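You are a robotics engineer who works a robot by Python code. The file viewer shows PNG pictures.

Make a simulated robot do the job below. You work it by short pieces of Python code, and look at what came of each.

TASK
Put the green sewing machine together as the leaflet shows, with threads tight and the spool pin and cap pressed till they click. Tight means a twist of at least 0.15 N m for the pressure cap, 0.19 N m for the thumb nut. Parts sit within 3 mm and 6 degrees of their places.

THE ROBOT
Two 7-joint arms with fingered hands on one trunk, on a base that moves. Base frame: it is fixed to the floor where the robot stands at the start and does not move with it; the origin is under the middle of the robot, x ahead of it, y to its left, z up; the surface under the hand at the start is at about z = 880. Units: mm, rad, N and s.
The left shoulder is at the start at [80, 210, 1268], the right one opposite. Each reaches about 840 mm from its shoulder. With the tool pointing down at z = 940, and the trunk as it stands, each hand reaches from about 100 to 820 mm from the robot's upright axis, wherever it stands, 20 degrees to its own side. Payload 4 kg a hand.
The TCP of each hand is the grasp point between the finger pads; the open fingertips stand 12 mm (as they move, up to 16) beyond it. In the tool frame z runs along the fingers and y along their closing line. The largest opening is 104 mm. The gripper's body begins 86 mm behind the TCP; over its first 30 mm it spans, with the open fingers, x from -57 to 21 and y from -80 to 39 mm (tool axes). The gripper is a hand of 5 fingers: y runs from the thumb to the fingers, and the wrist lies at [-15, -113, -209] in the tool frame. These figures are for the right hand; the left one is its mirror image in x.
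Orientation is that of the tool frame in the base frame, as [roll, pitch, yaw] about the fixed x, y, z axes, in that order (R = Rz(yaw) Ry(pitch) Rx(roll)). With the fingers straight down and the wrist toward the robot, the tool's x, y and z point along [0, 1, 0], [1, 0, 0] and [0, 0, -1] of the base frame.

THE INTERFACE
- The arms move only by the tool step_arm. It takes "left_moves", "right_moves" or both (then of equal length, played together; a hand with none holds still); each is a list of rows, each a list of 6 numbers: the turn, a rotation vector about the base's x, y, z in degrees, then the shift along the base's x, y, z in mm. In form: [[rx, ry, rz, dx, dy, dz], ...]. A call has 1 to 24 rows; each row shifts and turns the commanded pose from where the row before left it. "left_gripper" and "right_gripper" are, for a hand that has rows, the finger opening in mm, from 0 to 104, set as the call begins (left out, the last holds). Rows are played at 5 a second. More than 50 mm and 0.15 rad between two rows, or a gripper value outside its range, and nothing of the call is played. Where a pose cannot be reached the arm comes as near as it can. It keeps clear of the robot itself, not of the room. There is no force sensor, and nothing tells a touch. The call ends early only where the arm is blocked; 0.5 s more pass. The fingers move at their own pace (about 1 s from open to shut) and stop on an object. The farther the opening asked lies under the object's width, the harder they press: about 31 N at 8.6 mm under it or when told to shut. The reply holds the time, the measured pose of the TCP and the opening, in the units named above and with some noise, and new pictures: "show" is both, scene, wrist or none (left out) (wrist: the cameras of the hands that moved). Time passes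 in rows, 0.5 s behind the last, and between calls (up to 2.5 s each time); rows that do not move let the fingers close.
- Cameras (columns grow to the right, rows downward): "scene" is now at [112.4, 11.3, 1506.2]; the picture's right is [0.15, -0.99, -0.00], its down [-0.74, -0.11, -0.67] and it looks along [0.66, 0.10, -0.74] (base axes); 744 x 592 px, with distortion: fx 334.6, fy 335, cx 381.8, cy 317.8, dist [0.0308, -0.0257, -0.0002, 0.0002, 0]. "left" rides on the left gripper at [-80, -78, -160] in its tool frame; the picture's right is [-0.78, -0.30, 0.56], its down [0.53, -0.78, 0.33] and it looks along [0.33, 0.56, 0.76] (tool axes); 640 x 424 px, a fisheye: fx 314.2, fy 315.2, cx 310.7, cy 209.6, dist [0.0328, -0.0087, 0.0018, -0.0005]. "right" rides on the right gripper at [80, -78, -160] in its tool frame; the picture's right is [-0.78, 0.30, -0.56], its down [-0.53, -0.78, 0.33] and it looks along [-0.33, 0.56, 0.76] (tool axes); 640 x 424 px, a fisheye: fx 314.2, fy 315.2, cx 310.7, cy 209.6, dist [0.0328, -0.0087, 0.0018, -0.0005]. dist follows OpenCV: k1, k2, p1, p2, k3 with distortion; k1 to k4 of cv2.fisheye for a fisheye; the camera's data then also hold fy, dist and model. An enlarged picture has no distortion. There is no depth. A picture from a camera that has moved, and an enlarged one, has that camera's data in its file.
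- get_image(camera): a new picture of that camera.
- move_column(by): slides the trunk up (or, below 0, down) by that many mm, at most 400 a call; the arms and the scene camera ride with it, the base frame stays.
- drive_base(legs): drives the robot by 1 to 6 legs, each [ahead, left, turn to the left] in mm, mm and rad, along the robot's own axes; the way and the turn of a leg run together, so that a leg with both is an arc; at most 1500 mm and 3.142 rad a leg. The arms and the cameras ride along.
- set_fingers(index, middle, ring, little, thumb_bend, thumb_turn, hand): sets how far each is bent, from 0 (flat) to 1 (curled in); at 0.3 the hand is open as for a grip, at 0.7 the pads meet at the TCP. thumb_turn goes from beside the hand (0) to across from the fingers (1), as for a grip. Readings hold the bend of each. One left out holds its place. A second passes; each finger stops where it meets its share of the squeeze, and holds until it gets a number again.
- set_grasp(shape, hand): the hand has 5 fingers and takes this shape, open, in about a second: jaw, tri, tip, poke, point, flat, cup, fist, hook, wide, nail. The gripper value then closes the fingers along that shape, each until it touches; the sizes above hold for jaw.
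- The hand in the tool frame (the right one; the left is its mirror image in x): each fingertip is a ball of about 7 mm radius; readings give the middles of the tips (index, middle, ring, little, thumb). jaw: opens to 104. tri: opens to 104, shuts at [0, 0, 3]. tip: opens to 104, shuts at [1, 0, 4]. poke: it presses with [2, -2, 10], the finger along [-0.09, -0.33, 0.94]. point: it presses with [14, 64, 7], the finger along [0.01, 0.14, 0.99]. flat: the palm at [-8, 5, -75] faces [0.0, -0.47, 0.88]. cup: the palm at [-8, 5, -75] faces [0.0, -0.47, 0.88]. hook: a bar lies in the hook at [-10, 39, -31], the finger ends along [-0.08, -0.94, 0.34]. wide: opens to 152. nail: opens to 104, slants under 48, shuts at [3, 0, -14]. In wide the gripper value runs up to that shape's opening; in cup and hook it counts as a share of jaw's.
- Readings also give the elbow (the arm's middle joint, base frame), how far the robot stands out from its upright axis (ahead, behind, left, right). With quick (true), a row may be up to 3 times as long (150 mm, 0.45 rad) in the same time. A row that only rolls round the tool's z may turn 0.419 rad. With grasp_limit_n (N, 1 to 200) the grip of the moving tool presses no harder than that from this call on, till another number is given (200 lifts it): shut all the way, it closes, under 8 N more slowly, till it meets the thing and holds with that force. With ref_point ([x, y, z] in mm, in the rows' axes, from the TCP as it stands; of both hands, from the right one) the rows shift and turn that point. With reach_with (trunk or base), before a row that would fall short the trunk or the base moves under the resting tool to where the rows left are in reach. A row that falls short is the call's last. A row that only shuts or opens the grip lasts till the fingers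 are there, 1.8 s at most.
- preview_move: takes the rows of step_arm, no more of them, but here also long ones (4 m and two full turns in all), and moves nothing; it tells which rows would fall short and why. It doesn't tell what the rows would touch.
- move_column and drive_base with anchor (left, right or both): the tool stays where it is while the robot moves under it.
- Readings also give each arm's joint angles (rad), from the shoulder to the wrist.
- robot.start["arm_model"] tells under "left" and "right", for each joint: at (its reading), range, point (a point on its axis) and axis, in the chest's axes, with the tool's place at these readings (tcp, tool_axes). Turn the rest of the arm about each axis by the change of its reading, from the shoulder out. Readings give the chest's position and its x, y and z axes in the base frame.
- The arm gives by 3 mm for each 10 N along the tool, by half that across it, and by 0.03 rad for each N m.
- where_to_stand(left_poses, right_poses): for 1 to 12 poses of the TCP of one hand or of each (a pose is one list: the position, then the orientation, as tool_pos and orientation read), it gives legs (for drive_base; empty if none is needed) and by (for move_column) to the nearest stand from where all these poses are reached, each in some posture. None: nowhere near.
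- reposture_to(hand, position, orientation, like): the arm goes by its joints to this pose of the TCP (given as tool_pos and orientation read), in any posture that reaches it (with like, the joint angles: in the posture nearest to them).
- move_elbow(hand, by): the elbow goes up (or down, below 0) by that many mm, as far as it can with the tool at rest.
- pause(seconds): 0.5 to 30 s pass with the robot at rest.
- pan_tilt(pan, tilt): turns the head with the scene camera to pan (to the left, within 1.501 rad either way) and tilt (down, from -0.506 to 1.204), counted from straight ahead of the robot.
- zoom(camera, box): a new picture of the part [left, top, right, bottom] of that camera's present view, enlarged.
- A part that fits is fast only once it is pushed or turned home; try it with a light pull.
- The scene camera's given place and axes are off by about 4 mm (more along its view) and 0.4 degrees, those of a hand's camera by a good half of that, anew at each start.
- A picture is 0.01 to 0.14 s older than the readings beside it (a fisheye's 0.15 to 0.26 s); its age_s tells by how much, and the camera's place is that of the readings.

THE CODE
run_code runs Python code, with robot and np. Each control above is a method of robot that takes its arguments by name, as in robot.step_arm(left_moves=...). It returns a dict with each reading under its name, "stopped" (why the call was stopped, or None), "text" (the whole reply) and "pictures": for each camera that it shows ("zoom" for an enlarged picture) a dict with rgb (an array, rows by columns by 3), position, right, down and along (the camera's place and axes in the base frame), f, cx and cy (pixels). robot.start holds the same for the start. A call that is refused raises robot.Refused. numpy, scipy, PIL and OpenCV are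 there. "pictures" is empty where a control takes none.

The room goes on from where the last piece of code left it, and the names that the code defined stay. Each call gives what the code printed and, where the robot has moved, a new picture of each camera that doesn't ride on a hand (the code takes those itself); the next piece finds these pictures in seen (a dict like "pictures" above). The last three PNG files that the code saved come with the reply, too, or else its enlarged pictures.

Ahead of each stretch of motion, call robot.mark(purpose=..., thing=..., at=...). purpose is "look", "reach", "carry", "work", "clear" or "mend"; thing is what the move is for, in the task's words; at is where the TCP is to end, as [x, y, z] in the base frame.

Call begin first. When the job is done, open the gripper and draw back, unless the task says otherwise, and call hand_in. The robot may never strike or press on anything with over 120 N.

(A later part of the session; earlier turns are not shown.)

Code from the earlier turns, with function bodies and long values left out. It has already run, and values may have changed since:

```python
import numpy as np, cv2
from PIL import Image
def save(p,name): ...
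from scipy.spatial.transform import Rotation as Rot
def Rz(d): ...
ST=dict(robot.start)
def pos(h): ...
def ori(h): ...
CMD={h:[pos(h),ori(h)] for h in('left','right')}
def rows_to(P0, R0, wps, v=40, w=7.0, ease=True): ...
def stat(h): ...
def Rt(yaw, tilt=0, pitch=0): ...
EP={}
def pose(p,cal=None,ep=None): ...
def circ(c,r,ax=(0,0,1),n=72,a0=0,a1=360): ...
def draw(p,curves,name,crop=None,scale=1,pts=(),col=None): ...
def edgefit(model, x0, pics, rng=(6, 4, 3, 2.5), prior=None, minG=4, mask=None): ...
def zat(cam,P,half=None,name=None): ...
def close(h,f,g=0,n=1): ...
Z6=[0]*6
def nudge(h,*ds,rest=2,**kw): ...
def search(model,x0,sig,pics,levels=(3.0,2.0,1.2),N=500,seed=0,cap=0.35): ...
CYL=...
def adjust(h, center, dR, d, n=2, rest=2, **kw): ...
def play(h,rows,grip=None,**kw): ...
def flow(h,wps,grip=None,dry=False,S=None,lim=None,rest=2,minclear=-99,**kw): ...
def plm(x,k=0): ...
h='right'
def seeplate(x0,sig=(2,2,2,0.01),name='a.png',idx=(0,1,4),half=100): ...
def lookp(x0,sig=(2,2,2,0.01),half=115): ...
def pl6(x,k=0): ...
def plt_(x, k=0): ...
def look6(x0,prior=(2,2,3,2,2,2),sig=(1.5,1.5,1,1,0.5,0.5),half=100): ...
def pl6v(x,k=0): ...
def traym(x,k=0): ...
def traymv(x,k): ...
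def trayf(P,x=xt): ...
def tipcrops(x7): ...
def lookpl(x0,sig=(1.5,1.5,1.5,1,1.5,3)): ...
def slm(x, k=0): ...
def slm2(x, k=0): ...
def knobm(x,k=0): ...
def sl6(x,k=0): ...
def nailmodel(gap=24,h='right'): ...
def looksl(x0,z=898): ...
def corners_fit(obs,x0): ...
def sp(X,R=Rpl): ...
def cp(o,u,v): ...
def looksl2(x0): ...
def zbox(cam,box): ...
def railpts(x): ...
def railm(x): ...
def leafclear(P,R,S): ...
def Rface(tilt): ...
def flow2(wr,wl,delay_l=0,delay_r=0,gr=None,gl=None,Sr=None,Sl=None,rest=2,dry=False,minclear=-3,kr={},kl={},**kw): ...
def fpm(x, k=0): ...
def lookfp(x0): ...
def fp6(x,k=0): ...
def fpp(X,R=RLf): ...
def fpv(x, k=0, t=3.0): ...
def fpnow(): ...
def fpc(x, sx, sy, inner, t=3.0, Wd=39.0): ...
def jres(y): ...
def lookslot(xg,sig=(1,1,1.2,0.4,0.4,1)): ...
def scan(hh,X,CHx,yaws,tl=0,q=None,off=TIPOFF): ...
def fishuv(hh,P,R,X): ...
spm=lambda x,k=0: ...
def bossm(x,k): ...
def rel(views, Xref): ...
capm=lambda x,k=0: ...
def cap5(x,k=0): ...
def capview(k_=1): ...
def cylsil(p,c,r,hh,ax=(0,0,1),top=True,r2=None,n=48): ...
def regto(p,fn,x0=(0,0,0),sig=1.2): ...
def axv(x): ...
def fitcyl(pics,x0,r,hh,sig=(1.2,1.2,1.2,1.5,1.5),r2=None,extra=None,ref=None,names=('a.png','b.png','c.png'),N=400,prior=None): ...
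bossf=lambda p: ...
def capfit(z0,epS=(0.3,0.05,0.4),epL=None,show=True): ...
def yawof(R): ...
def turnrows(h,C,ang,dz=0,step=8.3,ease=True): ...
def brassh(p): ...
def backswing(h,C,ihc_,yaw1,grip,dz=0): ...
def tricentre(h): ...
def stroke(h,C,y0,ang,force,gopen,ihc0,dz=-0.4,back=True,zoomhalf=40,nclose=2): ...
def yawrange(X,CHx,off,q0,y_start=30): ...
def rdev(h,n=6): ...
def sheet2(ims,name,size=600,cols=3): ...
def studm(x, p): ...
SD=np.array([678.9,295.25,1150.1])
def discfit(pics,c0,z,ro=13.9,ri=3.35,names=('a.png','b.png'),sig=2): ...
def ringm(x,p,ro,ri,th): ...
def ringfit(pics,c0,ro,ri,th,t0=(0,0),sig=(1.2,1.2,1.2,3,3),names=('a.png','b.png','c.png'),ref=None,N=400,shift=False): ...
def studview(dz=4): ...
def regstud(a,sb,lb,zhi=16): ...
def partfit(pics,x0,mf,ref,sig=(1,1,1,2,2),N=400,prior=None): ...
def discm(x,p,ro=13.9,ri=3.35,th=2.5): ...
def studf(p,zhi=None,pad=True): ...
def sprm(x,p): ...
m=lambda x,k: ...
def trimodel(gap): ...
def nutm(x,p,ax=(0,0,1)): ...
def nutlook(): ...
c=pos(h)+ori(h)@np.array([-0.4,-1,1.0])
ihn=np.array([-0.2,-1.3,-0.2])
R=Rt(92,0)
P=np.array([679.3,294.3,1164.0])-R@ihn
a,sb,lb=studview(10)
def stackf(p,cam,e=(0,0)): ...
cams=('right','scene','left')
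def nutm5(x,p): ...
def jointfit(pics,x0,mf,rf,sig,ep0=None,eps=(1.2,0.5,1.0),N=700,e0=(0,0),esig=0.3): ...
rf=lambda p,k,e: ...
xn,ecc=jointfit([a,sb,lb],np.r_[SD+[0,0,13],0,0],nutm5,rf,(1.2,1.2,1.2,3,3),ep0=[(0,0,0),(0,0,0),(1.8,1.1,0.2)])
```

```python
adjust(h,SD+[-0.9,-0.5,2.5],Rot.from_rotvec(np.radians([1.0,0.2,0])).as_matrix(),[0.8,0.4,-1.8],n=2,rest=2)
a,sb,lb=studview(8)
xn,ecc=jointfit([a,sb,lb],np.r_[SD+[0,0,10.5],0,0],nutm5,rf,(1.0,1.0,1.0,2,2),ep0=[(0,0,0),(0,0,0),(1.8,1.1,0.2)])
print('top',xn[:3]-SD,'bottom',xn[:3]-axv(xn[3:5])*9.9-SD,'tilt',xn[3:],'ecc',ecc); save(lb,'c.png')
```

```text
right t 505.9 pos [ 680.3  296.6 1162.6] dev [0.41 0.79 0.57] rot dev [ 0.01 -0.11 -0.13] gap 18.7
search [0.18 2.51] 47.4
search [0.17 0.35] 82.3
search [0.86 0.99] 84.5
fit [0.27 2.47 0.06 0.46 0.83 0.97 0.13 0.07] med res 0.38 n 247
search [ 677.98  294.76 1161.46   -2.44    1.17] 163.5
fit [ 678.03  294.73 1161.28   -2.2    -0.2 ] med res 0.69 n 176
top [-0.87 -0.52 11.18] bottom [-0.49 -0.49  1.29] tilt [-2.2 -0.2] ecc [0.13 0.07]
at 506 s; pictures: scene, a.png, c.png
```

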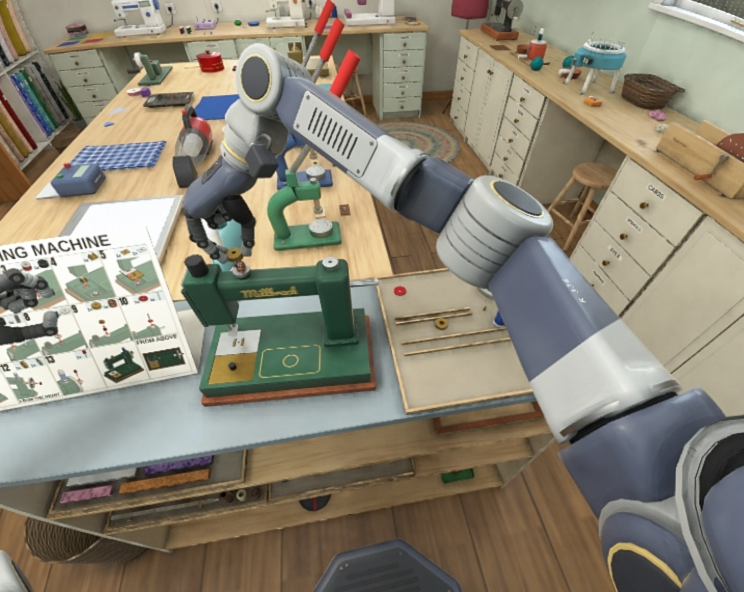

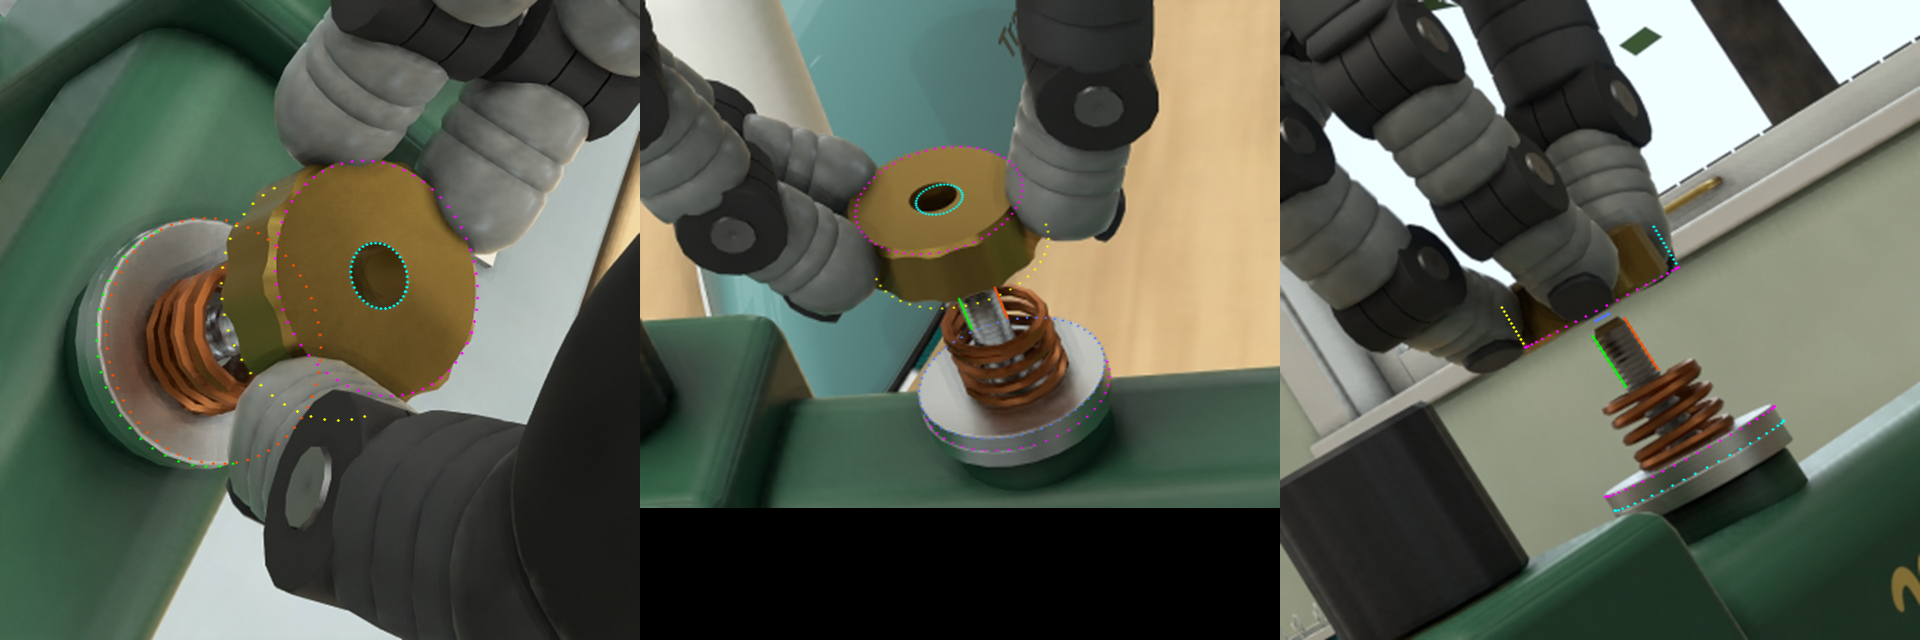

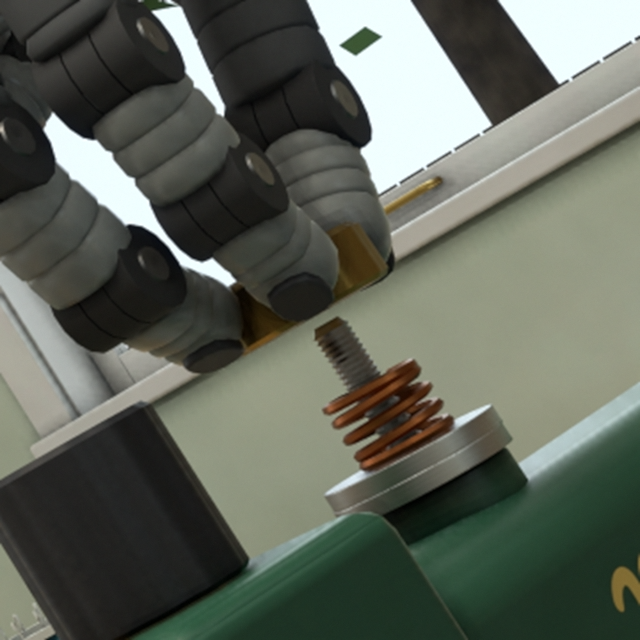

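```python
z=zat('left',SD+[0,0,2],half=14); im=np.clip((z['rgb']/255.)**0.7*255,0,255).astype(np.uint8); Image.fromarray(im).save('b.png')
def nutm8(x,p):
    ax=axv(x[3:5]); c=np.array(x[:3]); H,rt,rb=x[5:8]
    if pose(p)[0][2]-c[2]>60: return [circ(c,rt,ax,n=60),circ(c,3.3,ax,n=40),cylsil(p,c,rb-0.3,H,ax)[1]]
    s=cylsil(p,c,rb,H,ax,top=False); return [s[1],np.linspace(s[2][3],s[2][-1],14),np.linspace(s[3][3],s[3][-1],14)]
pics=[a,sb,lb]; m=lambda x,k:nutm8(x,pics[k])
x=search(m,np.r_[SD+[0,0,10.7],0,0,8.9,11.6,12.3],[0.7,0.5,0.5,1.5,1.5,0.4,0.2,0.3],pics,N=900); x=edgefit(m,x,pics,rng=(2,1.5))
sheet2([draw(p_,m(x,k),None) for k,p_ in enumerate(pics)],'a.png',size=640); print('top',x[:3]-SD,'bottom',x[:3]-axv(x[3:5])*x[5]-SD,x[3:])
```

```text
search [ 678.31  295.05 1160.83   -2.64    0.3     9.33   11.88   11.86] 169.1
fit [ 678.26  295.02 1160.85   -3.15    0.22    9.44   11.84   11.75] med res 0.39 n 167
top [-0.64 -0.23 10.75] bottom [-0.13 -0.26  1.33] [-3.15  0.22  9.44 11.84 11.75]
at 506 s; pictures: b.png, a.png
```

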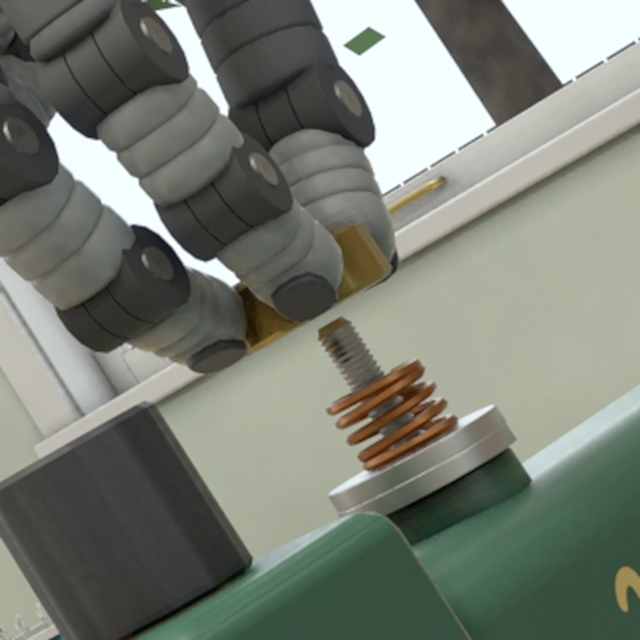

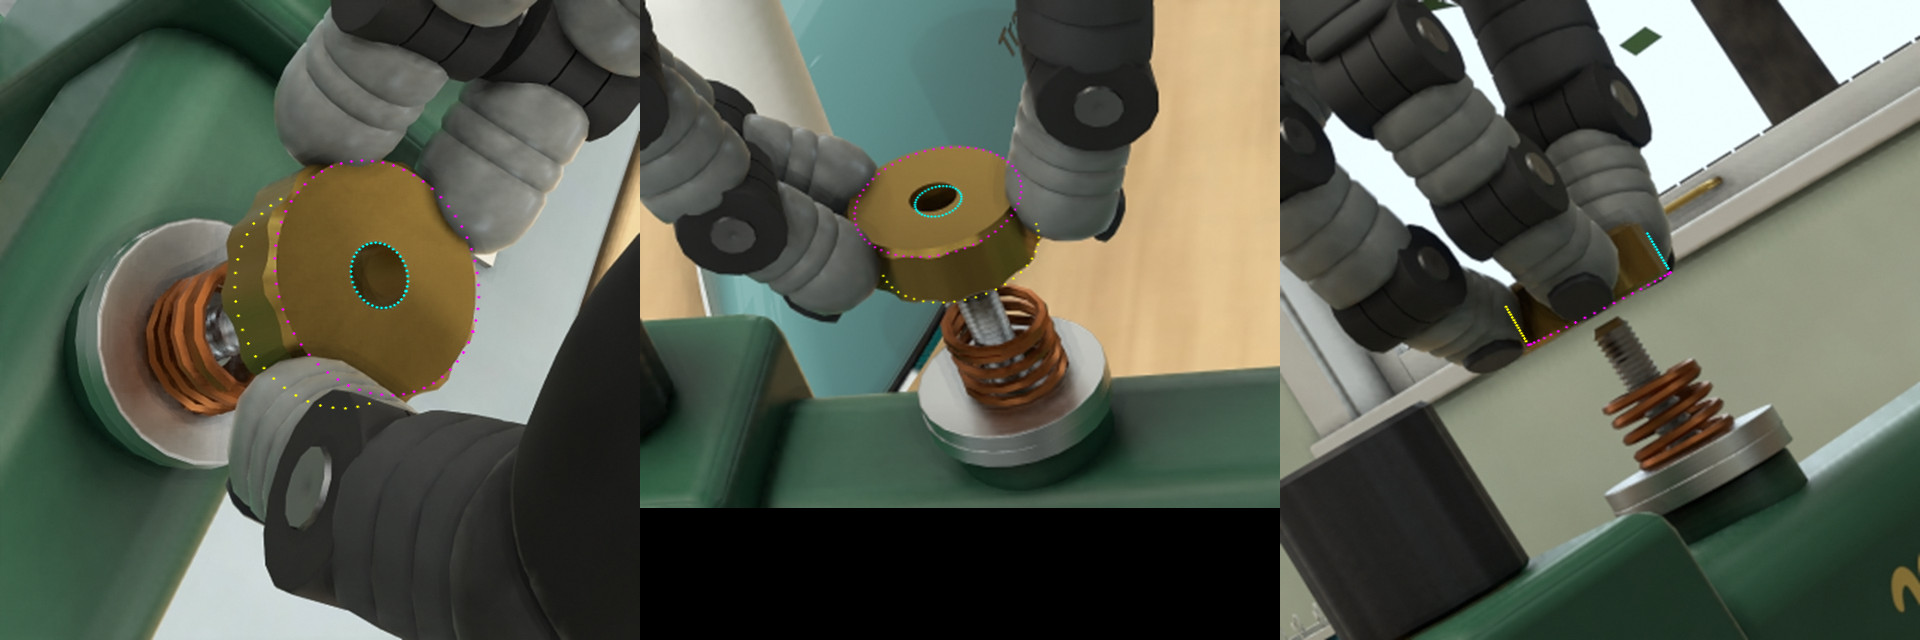

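```python
nudge(h,[-0.2,0,-2],[0,0,-2],[0,0,-2],rest=2); print(ST['right_fingertips'])
a,sb,lb=studview(4); sheet2([a['rgb'],sb['rgb'],lb['rgb']],'a.png',size=640)
```

```text
right t 507.0 pos [ 678.8  296.8 1159. ] dev [-0.89  0.99  2.97] rot dev [ 0.12 -0.22 -0.13] gap 18.9
[[9.0, 14.0, 3.6], [-8.3, 13.5, 3.7], [-24.2, -4.8, -66.5], [-37.2, -5.9, -70.4], [-0.1, -19.5, 2.6]]
at 507 s; pictures: scene, a.png
```

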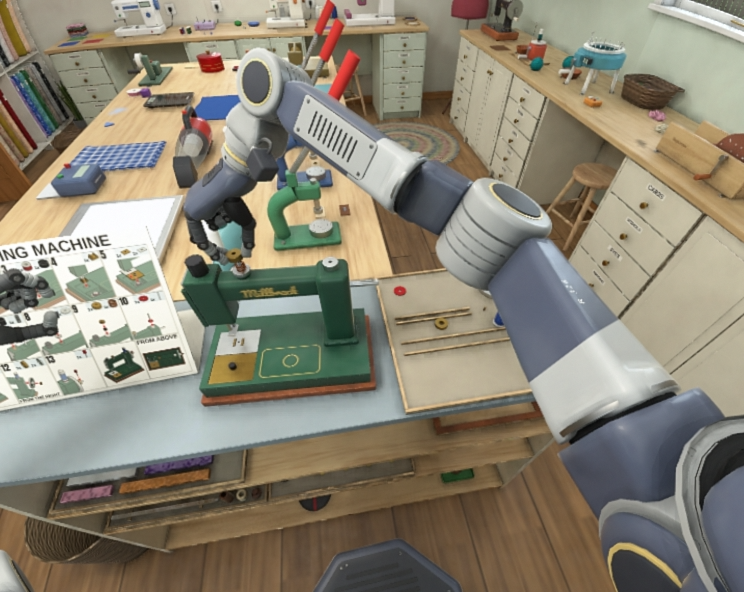

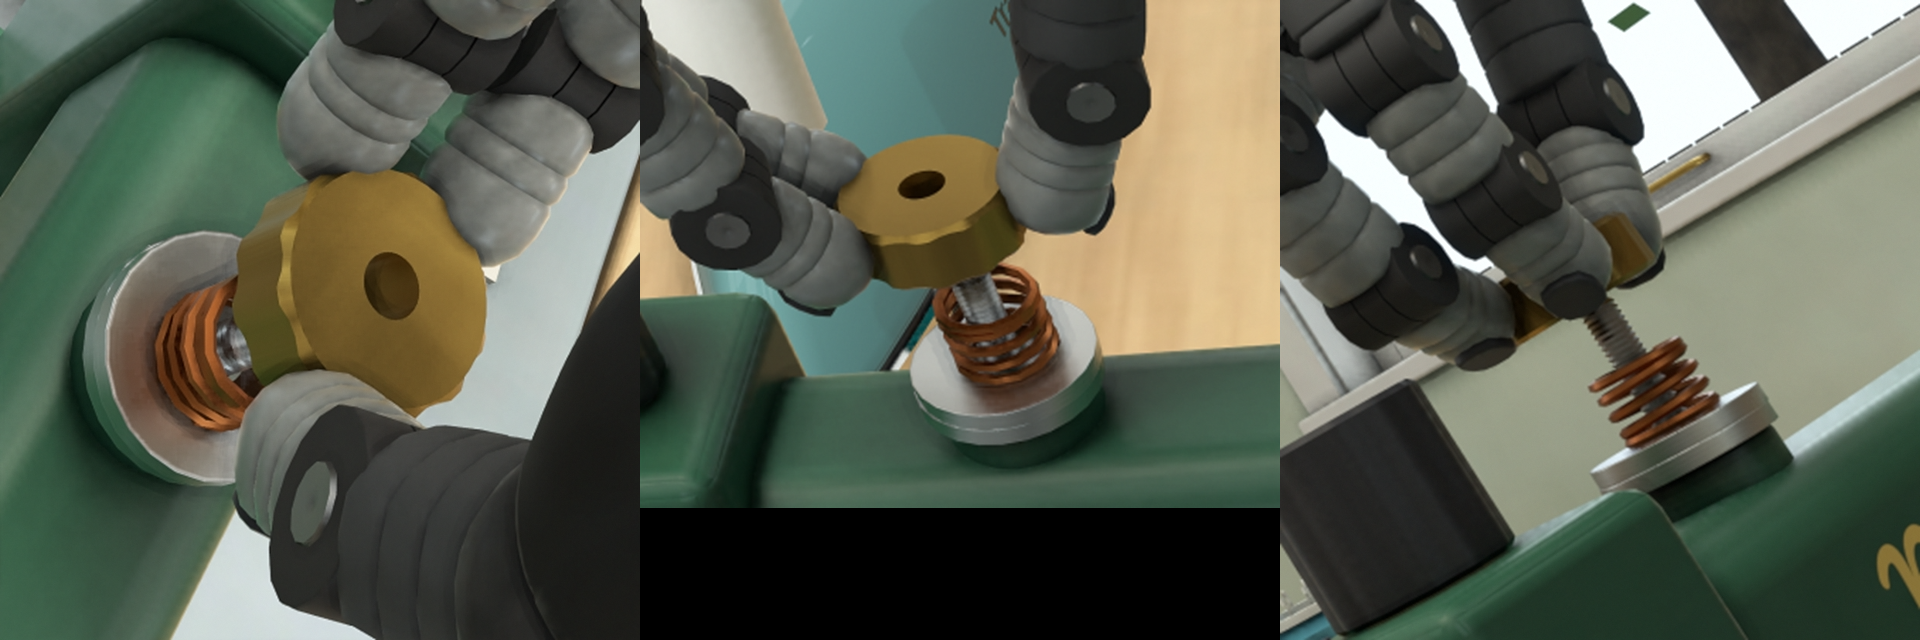

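```python
def nutm5(x,p): return nutm8(np.r_[x[:5],9.4,11.8,12.3],p)
def stackf(p,cam,e=(0,0),top=False):
    c=SD; s=cylsil(p,c-[0,0,1.2],2.68,23.4)[2:]; t=pose(p)[0]; d=c+[e[0],e[1],-24.4]
    if cam=='left':
        return [np.linspace(q[0]+(q[-1]-q[0])*0.08,q[0]+(q[-1]-q[0])*0.42,24) for q in s]+[cylsil(p,d,13.9,2.5,top=False)[0],cylsil(p,d,13.9,5,top=False)[1],*[np.linspace(q[0],q[-1],8) for q in cylsil(p,d,13.9,5,top=False)[2:]]]
    if cam=='scene':
        return [np.linspace(q[0]+(q[-1]-q[0])*0.3,q[0]+(q[-1]-q[0])*0.52,20) for q in s]+[circ(d,13.9,n=60),cylsil(p,d,13.9,5)[1]]
    return [circ(d,13.9,n=60),cylsil(p,d,13.9,5)[1]]
xn,ecc=jointfit([a,sb,lb],np.r_[SD+[0,0,9.2],0,0],nutm5,rf,(1.0,1.0,0.8,2,2),ep0=[(0,0,0),(0,0,0),(1.8,1.1,0.2)])
print('top',xn[:3]-SD,'bottom',xn[:3]-axv(xn[3:5])*9.4-SD,'tilt',xn[3:],'ecc',ecc)
```

```text
search [-1.3   0.11] 55.6
search [0.2  0.43] 78.8
search [0.99 0.79] 76.9
fit [-0.9  -0.05  0.38  0.32  0.84  0.99  0.49 -0.17] med res 0.35 n 238
search [ 680.55  296.84 1158.56    0.4     0.86] 195.5
fit [ 680.59  296.79 1158.61    0.04    0.78] med res 0.46 n 216
top [1.69 1.54 8.51] bottom [ 1.68  1.41 -0.88] tilt [0.04 0.78] ecc [ 0.49 -0.17]
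at 507 s; pictures: a.png
```

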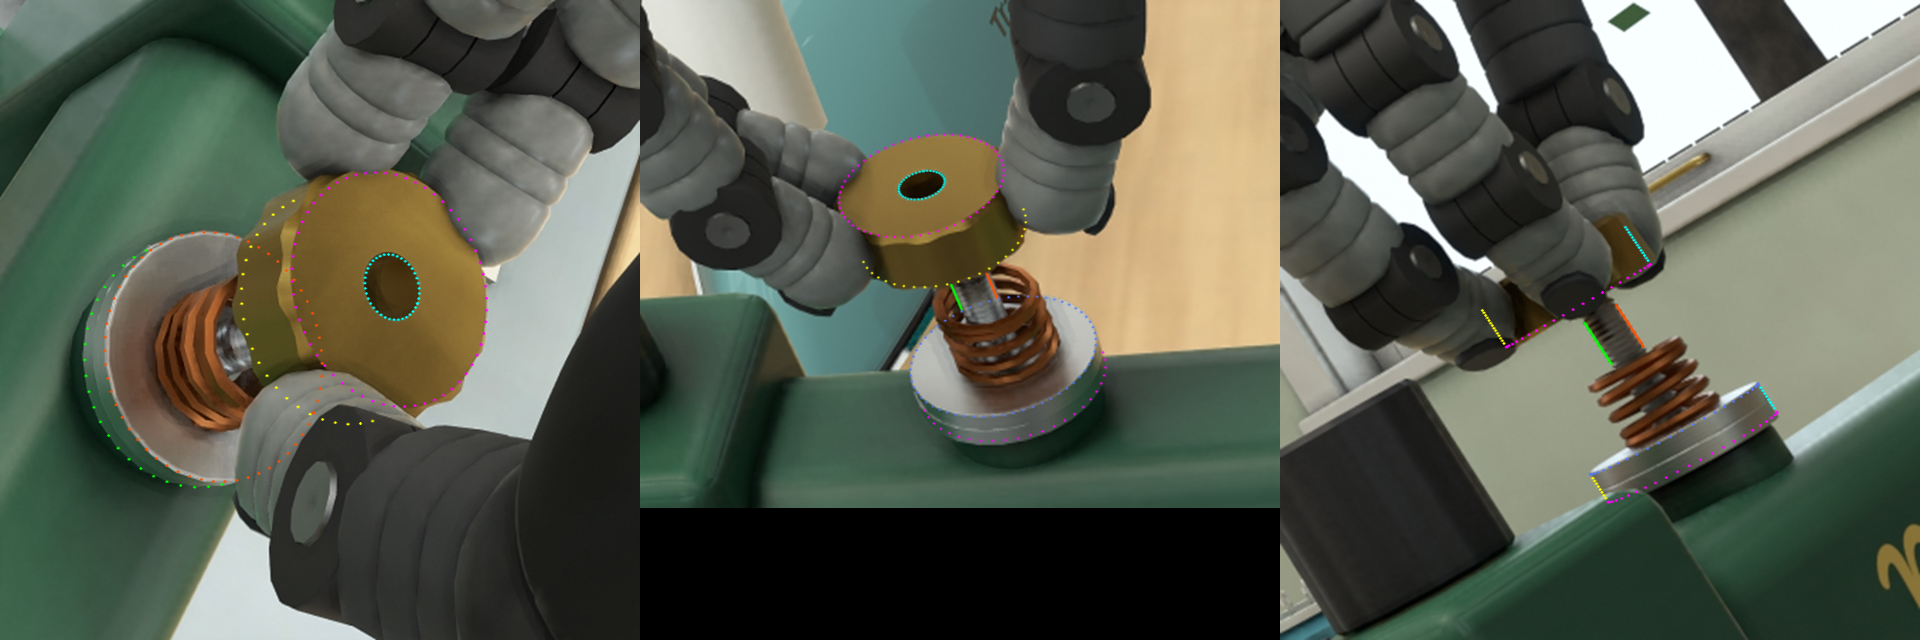

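```python
nudge(h,[0,0,2.2],[-1.1,-1.1,0],[0,0,-1.5],[0,0,-1.5],rest=2); print(ST['right_fingertips'])
a,sb,lb=studview(4)
xn,ecc=jointfit([a,sb,lb],np.r_[SD+[0,0,7],0,0],nutm5,rf,(1.0,1.0,1.5,2,2),ep0=[(0,0,0),(0,0,0),(1.8,1.1,0.2)])
print('top',xn[:3]-SD,'bottom',xn[:3]-axv(xn[3:5])*9.4-SD,'tilt',xn[3:],'ecc',ecc)
```

```text
right t 508.3 pos [ 677.8  295.4 1156.4] dev [-0.79  0.69  1.17] rot dev [ 0.    0.01 -0.19] gap 18.8
[[9.0, 14.0, 3.6], [-9.7, 15.4, 3.8], [-24.2, -4.8, -66.5], [-37.2, -5.9, -70.4], [-0.1, -19.5, 2.6]]
search [-0.76 -1.07] 42.1
search [0.04 0.39] 58.5
search [0.92 0.89] 64.5
fit [-0.54 -1.29  0.1   0.38  0.74  1.12  0.37  0.05] med res 0.31 n 177
search [ 679.06  294.91 1153.73   -0.22    1.15] 144.2
fit [ 679.    294.9  1153.91   -0.81    0.91] med res 0.44 n 170
top [ 0.1  -0.35  3.81] bottom [ 0.23 -0.5  -5.59] tilt [-0.81  0.91] ecc [0.37 0.05]
at 508 s; pictures: scene, a.png
```

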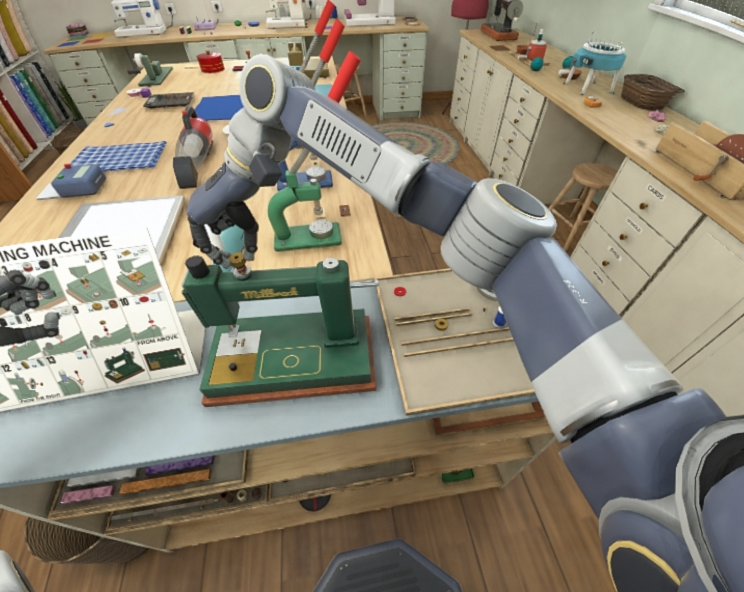

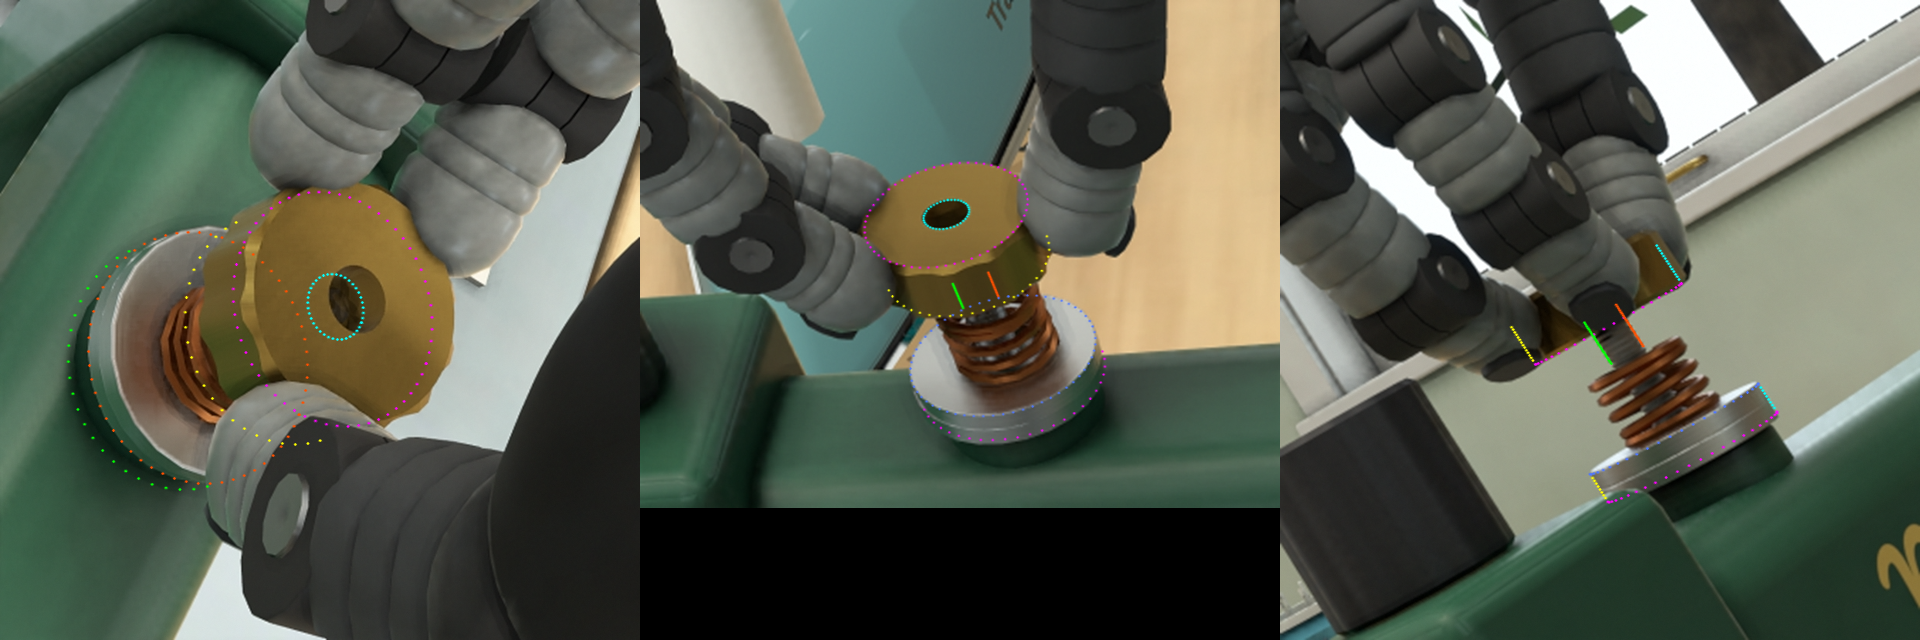

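```python
nudge(h,[0,0.2,-2],[0,0,-2],rest=2); print(ST['right_fingertips'])
def nutz(z0):
    sb=zat('scene',SD+[0,0,-2],half=16); lb=zat('left',SD+[0,0,-6],half=22)
    rf2=lambda p,k,e:stackf(p,('scene','left')[k],e)[2:]
    xn,ecc=jointfit([sb,lb],np.r_[SD+[0,0,z0+9.4],0,0],nutm5,rf2,(0.4,0.4,1.5,1,1),ep0=[(0,0,0),(1.8,1.1,0.2)],eps=(0.5,1.0),e0=(0.4,0),esig=0.01,N=400)
    print('top',xn[:3]-SD,'bottom',xn[:3]-axv(xn[3:5])*9.4-SD,'tilt',xn[3:]); return xn,sb,lb
xn,sb,lb=nutz(-8)
```

```text
right t 509.2 pos [ 677.6  295.2 1151.9] dev [-0.99  0.29  0.67] rot dev [ 0.12 -0.1  -0.08] gap 18.8
[[9.0, 14.0, 3.6], [-9.7, 15.4, 3.8], [-24.2, -4.8, -66.5], [-37.2, -5.9, -70.4], [-0.1, -19.5, 2.6]]
search [0.29 0.14] 54.1
search [1.14 0.69] 35.2
fit [ 0.24  0.34  0.93  0.93  0.4  -0.  ] med res 0.33 n 96
search [ 679.39  295.46 1151.32   -0.32    0.11] 118.9
fit [ 679.3   295.37 1151.54   -1.29    0.74] med res 0.29 n 134
top [0.4  0.12 1.44] bottom [ 0.61 -0.   -7.96] tilt [-1.29  0.74]
at 509 s; pictures: scene, a.png
```

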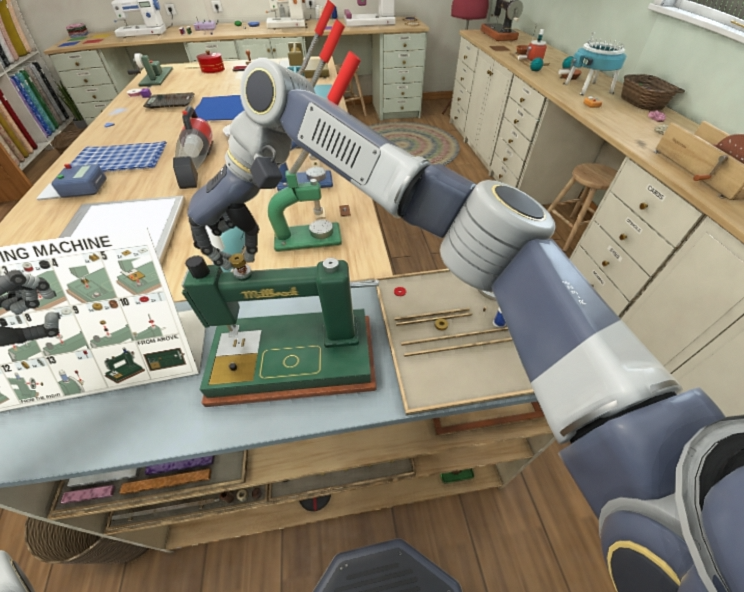

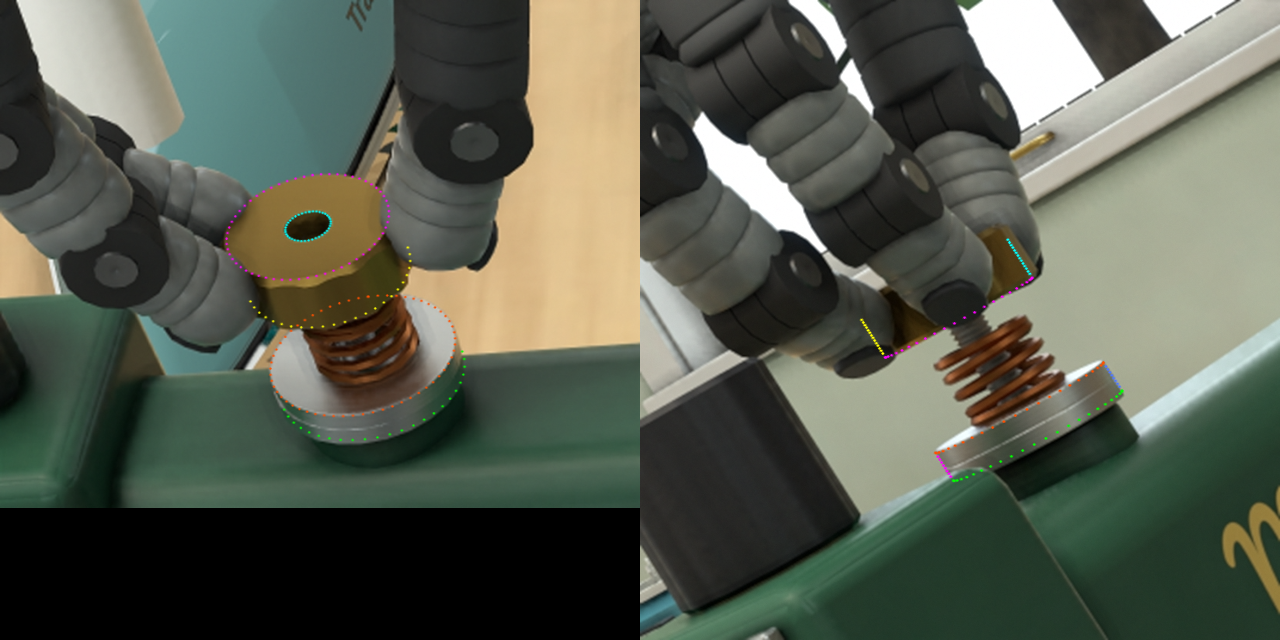

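```python
def quant(rows):
    c=np.round(np.cumsum(np.array(rows,float)[:,3:],0),1); d=np.diff(np.vstack([np.zeros(3),c]),axis=0)
    return [[float(v) for v in r[:3]]+[round(float(v),1) for v in q] for r,q in zip(rows,d)]
def swing(h,C,ihc_,yaw1,grip):
    P0,R0=CMD[h]; y0=yawof(R0); R1=Rt(yaw1,0); ang=yaw1-y0
    n=int(np.ceil(abs(ang)/8.3))+1; w_=np.ones(n); w_[0]=w_[-1]=0.5; s=np.cumsum(w_)/w_.sum()
    dRl=Rot.from_matrix(R1@(Rz(ang)@R0).T).as_rotvec(); e0=P0-(np.array(C)-R0@ihc_); wps=[]
    for s_ in s:
        R=Rot.from_rotvec(dRl*s_).as_matrix()@Rz(ang*s_)@R0; wps.append((np.array(C)-R@ihc_+e0*(1-s_),R))
    play(h,[Z6]+quant(rows_to(P0,R0,wps,v=1e3,w=1e3)[0]),grip=grip)
def twist(h,C,ang,dz,cc,**kw):
    P0,R0=CMD[h]; n=int(np.ceil(abs(ang)/8.3))+1; w_=np.ones(n); w_[0]=w_[-1]=0.5; s=np.cumsum(w_)/w_.sum()
    cc=np.r_[cc[:2],0]; e0=P0-(np.r_[C[:2],P0[2]]-R0@cc); wps=[]
    for s_ in s:
        R=Rz(ang*s_)@R0; wps.append((np.r_[C[:2],P0[2]+dz*s_]-R@cc+e0*(1-s_),R))
    rows=quant(rows_to(P0,R0,wps,v=1e3,w=1e3)[0]); t=robot.preview_move(**{h+'_moves':rows})['text']
    if not t.startswith('every'): print(t); raise RuntimeError('reach')
    play(h,rows+[Z6],**kw); stat(h); c2,r2=tricentre(h); print('centre in hand',c2,round(r2,1),'axis',(pos(h)+ori(h)@np.r_[c2,0])[:2],'thumb',ST[h+'_fingertips'][4],ST[h+'_joint angles'])
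c,r_=tricentre(h); print(c,r_,pos(h)+ori(h)@np.r_[c,0],CMD[h][0]+CMD[h][1]@np.r_[c,0],yawof(CMD[h][1]))
CN=np.r_[(CMD[h][0]+CMD[h][1]@np.array([-0.5,-1.3,0]))[:2]+[-0.4,0.2],1151.0]; print(CN)
robot.mark(purpose='work',thing='thumb nut',at=[679,294,1150])
twist(h,CN,-140,-0.6,np.array([-0.5,-1.3]),grasp_limit_n=12)
a=zat('right',SD+[0,0,0],half=45); save(a,'b.png'); xn,sb,lb=nutz(-8.4)
```

```text
[-1.53 -1.12] 18.4316198351054 [ 679.17  294.13 1151.88] [ 680.17  293.84 1151.21] 91.99855093224618
[ 678.74  293.82 1151.  ]
right t 513.2 pos [ 679.5  293.8 1152.2] dev [-0.49  0.59  1.57] rot dev [ 0.03 -0.21 -0.52] gap 17.9
centre in hand [-0.29 -1.34] 17.9 axis [678.39 294.61] thumb [-0.5, -19.2, 3.3] [-0.602, 1.773, -1.733, 0.41, 1.14, -1.834, 1.726]
search [0.09 0.22] 49.5
search [1.01 0.68] 35.2
fit [ 0.13  0.38  0.83  0.95  0.4  -0.  ] med res 0.32 n 93
search [ 678.71  295.31 1151.39   -0.42   -0.63] 121.9
fit [ 679.05  295.41 1151.29   -0.98   -0.66] med res 0.33 n 129
top [0.15 0.16 1.19] bottom [ 0.31  0.27 -8.2 ] tilt [-0.98 -0.66]
at 513 s; pictures: scene, b.png, a.png
```

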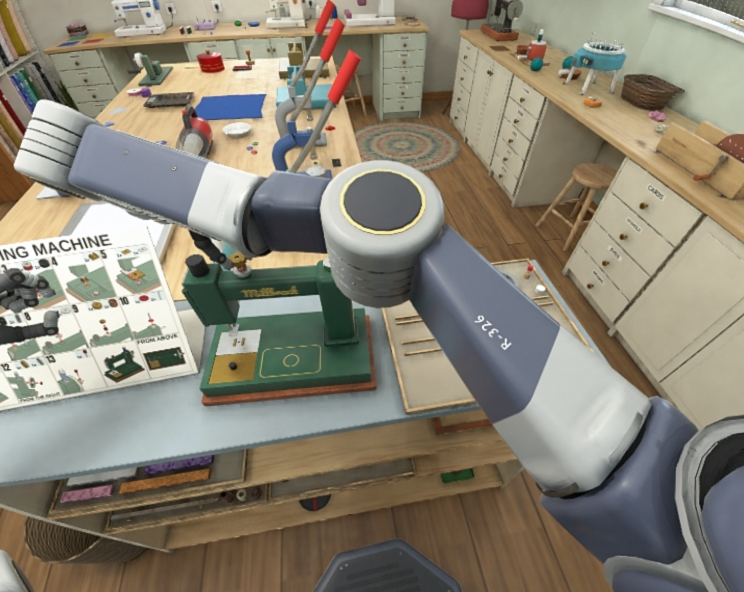

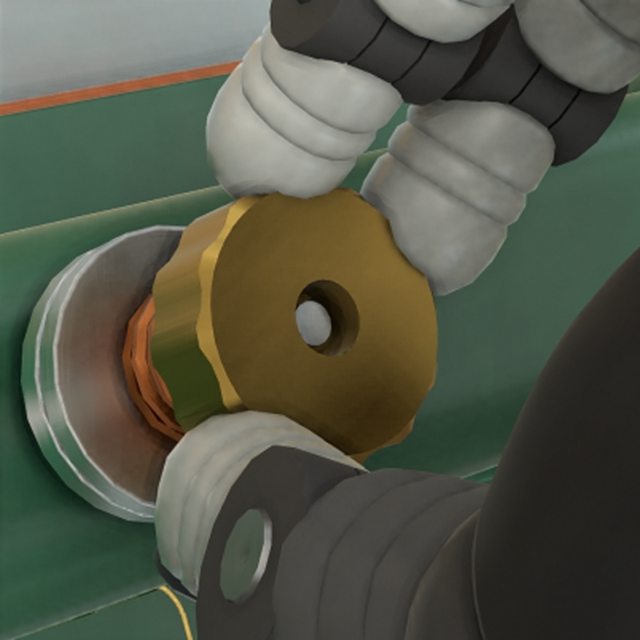

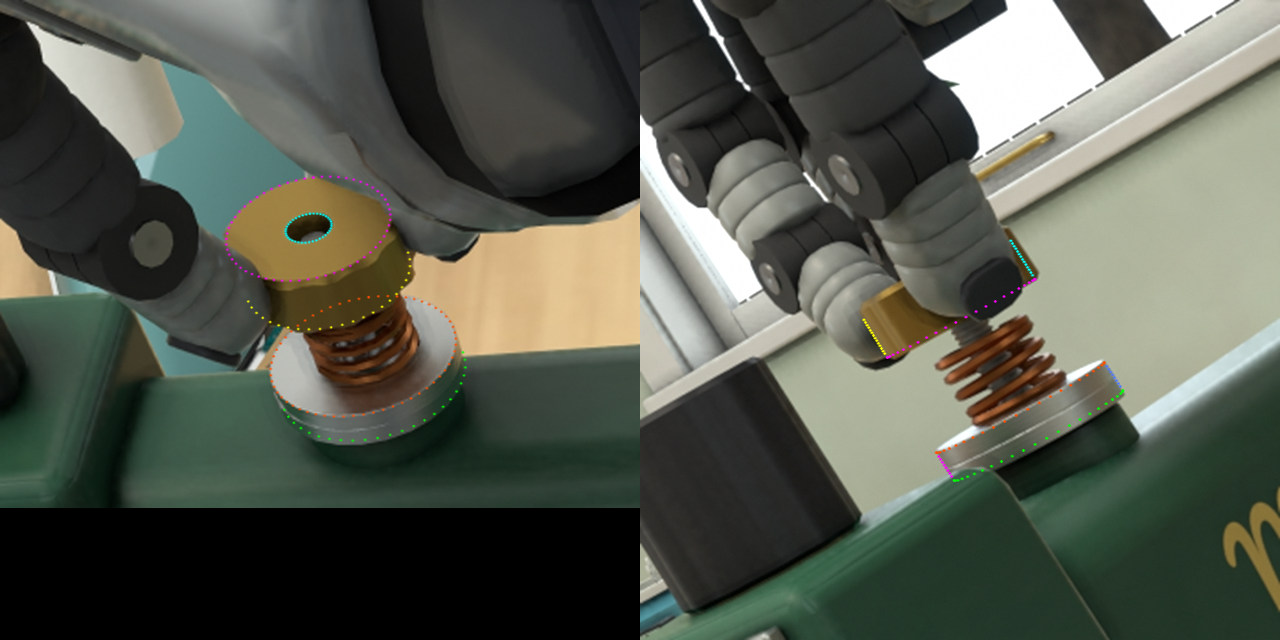

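```python
CN=np.array([678.7,294.2,1150.0]); IHN=np.array([-0.6,-1.2,0.0]); HN=[1.19]
def nutstroke(y0=102,ang=-150,force=16):
    R1=Rt(y0,0)
    swing(h,CN,IHN,y0,34); close(h,force,n=2); c,r_=tricentre(h); print('centre in hand',c,round(r_,1))
    a0=zat('right',SD,half=42)
    twist(h,CN,ang,-0.4,0.5*(c+IHN[:2])); CN[2]-=0.42
    a1=zat('right',SD,half=42); xn,sb,lb=nutz(HN[-1]-9.8); HN.append(xn[2]-SD[2])
    return [a0['rgb'],a1['rgb'],lb['rgb']]
rows=rows_to(*CMD[h],[(CN-Rt(y_,0)@IHN,Rt(y_,0)) for y_ in np.linspace(-40,102,18)],v=1e4,w=1e3)[0]; print(robot.preview_move(right_moves=[[float(v) for v in r] for r in rows])['text'][:200])
ims=nutstroke(); ims+=nutstroke(); sheet2(ims,'a.png',size=500); print(HN)
```

```text
every row is in reach
right fingertips at the last pose, as now bent (base frame): [[666.0, 307.0, 1147.0], [683.0, 312.0, 1147.0], [703.0, 296.0, 1216.0], [715.0, 298.0, 1221.0], [681.0, 277.0, 1147.
right t 520.2 pos [ 677.9  297.4 1151.4] dev [0.01 2.19 1.37] rot dev [ 0.17  0.21 -0.45] gap 19.1
tips [9.1, 12.5, 3.9] [0.2, -19.7, 2.7] mid [ 674.05  292.95 1148.1 ]
centre in hand [-1.69 -1.85] 18.0
right t 524.7 pos [ 680.2  294.6 1151.6] dev [-0.39  0.79  1.97] rot dev [-0.11 -0.18 -0.17] gap 16.0
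centre in hand [-0.64 -1.75] 17.3 axis [678.56 295.48] thumb [-1.3, -19.0, 3.3] [-0.602, 1.773, -1.756, 0.405, 1.173, -1.822, 1.719]
search [0.17 0.18] 49.8
search [0.89 0.9 ] 34.7
fit [ 0.13  0.4   0.74  1.16  0.4  -0.  ] med res 0.3 n 93
search [ 678.81  295.29 1150.97   -0.74    0.49] 127.2
fit [ 679.08  295.35 1150.92   -1.09   -0.35] med res 0.33 n 135
top [0.18 0.1  0.82] bottom [ 0.36  0.16 -8.58] tilt [-1.09 -0.35]
right t 531.9 pos [ 677.9  295.2 1149.8] dev [ 0.01 -0.01  0.17] rot dev [-0.01  0.23 -0.22] gap 17.9
tips [9.1, 14.1, 3.7] [-0.2, -18.3, 2.7] mid [ 673.96  292.24 1146.62]
centre in hand [-0.48 -0.69] 17.6
right t 536.5 pos [ 679.4  295.6 1148.8] dev [-0.29  1.69 -0.43] rot dev [0.03 0.18 0.11] gap 16.8
centre in hand [-0.48 -0.69] 17.6 axis [678.59 295.79] thumb [-0.2, -18.3, 2.7] [-0.6, 1.782, -1.778, 0.412, 1.203, -1.82, 1.719]
search [0.28 0.16] 48.8
search [0.99 0.72] 34.7
fit [ 0.22  0.32  0.82  0.97  0.4  -0.  ] med res 0.3 n 81
search [ 678.83  295.16 1150.58   -0.95    0.56] 129.1
fit [ 679.14  295.31 1150.49   -1.19    0.15] med res 0.43 n 143
top [0.24 0.06 0.39] bottom [ 0.44  0.03 -9.01] tilt [-1.19  0.15]
[1.19, np.float64(0.820752428795231), np.float64(0.3863144372858187)]
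at 537 s; pictures: scene, a.png
```

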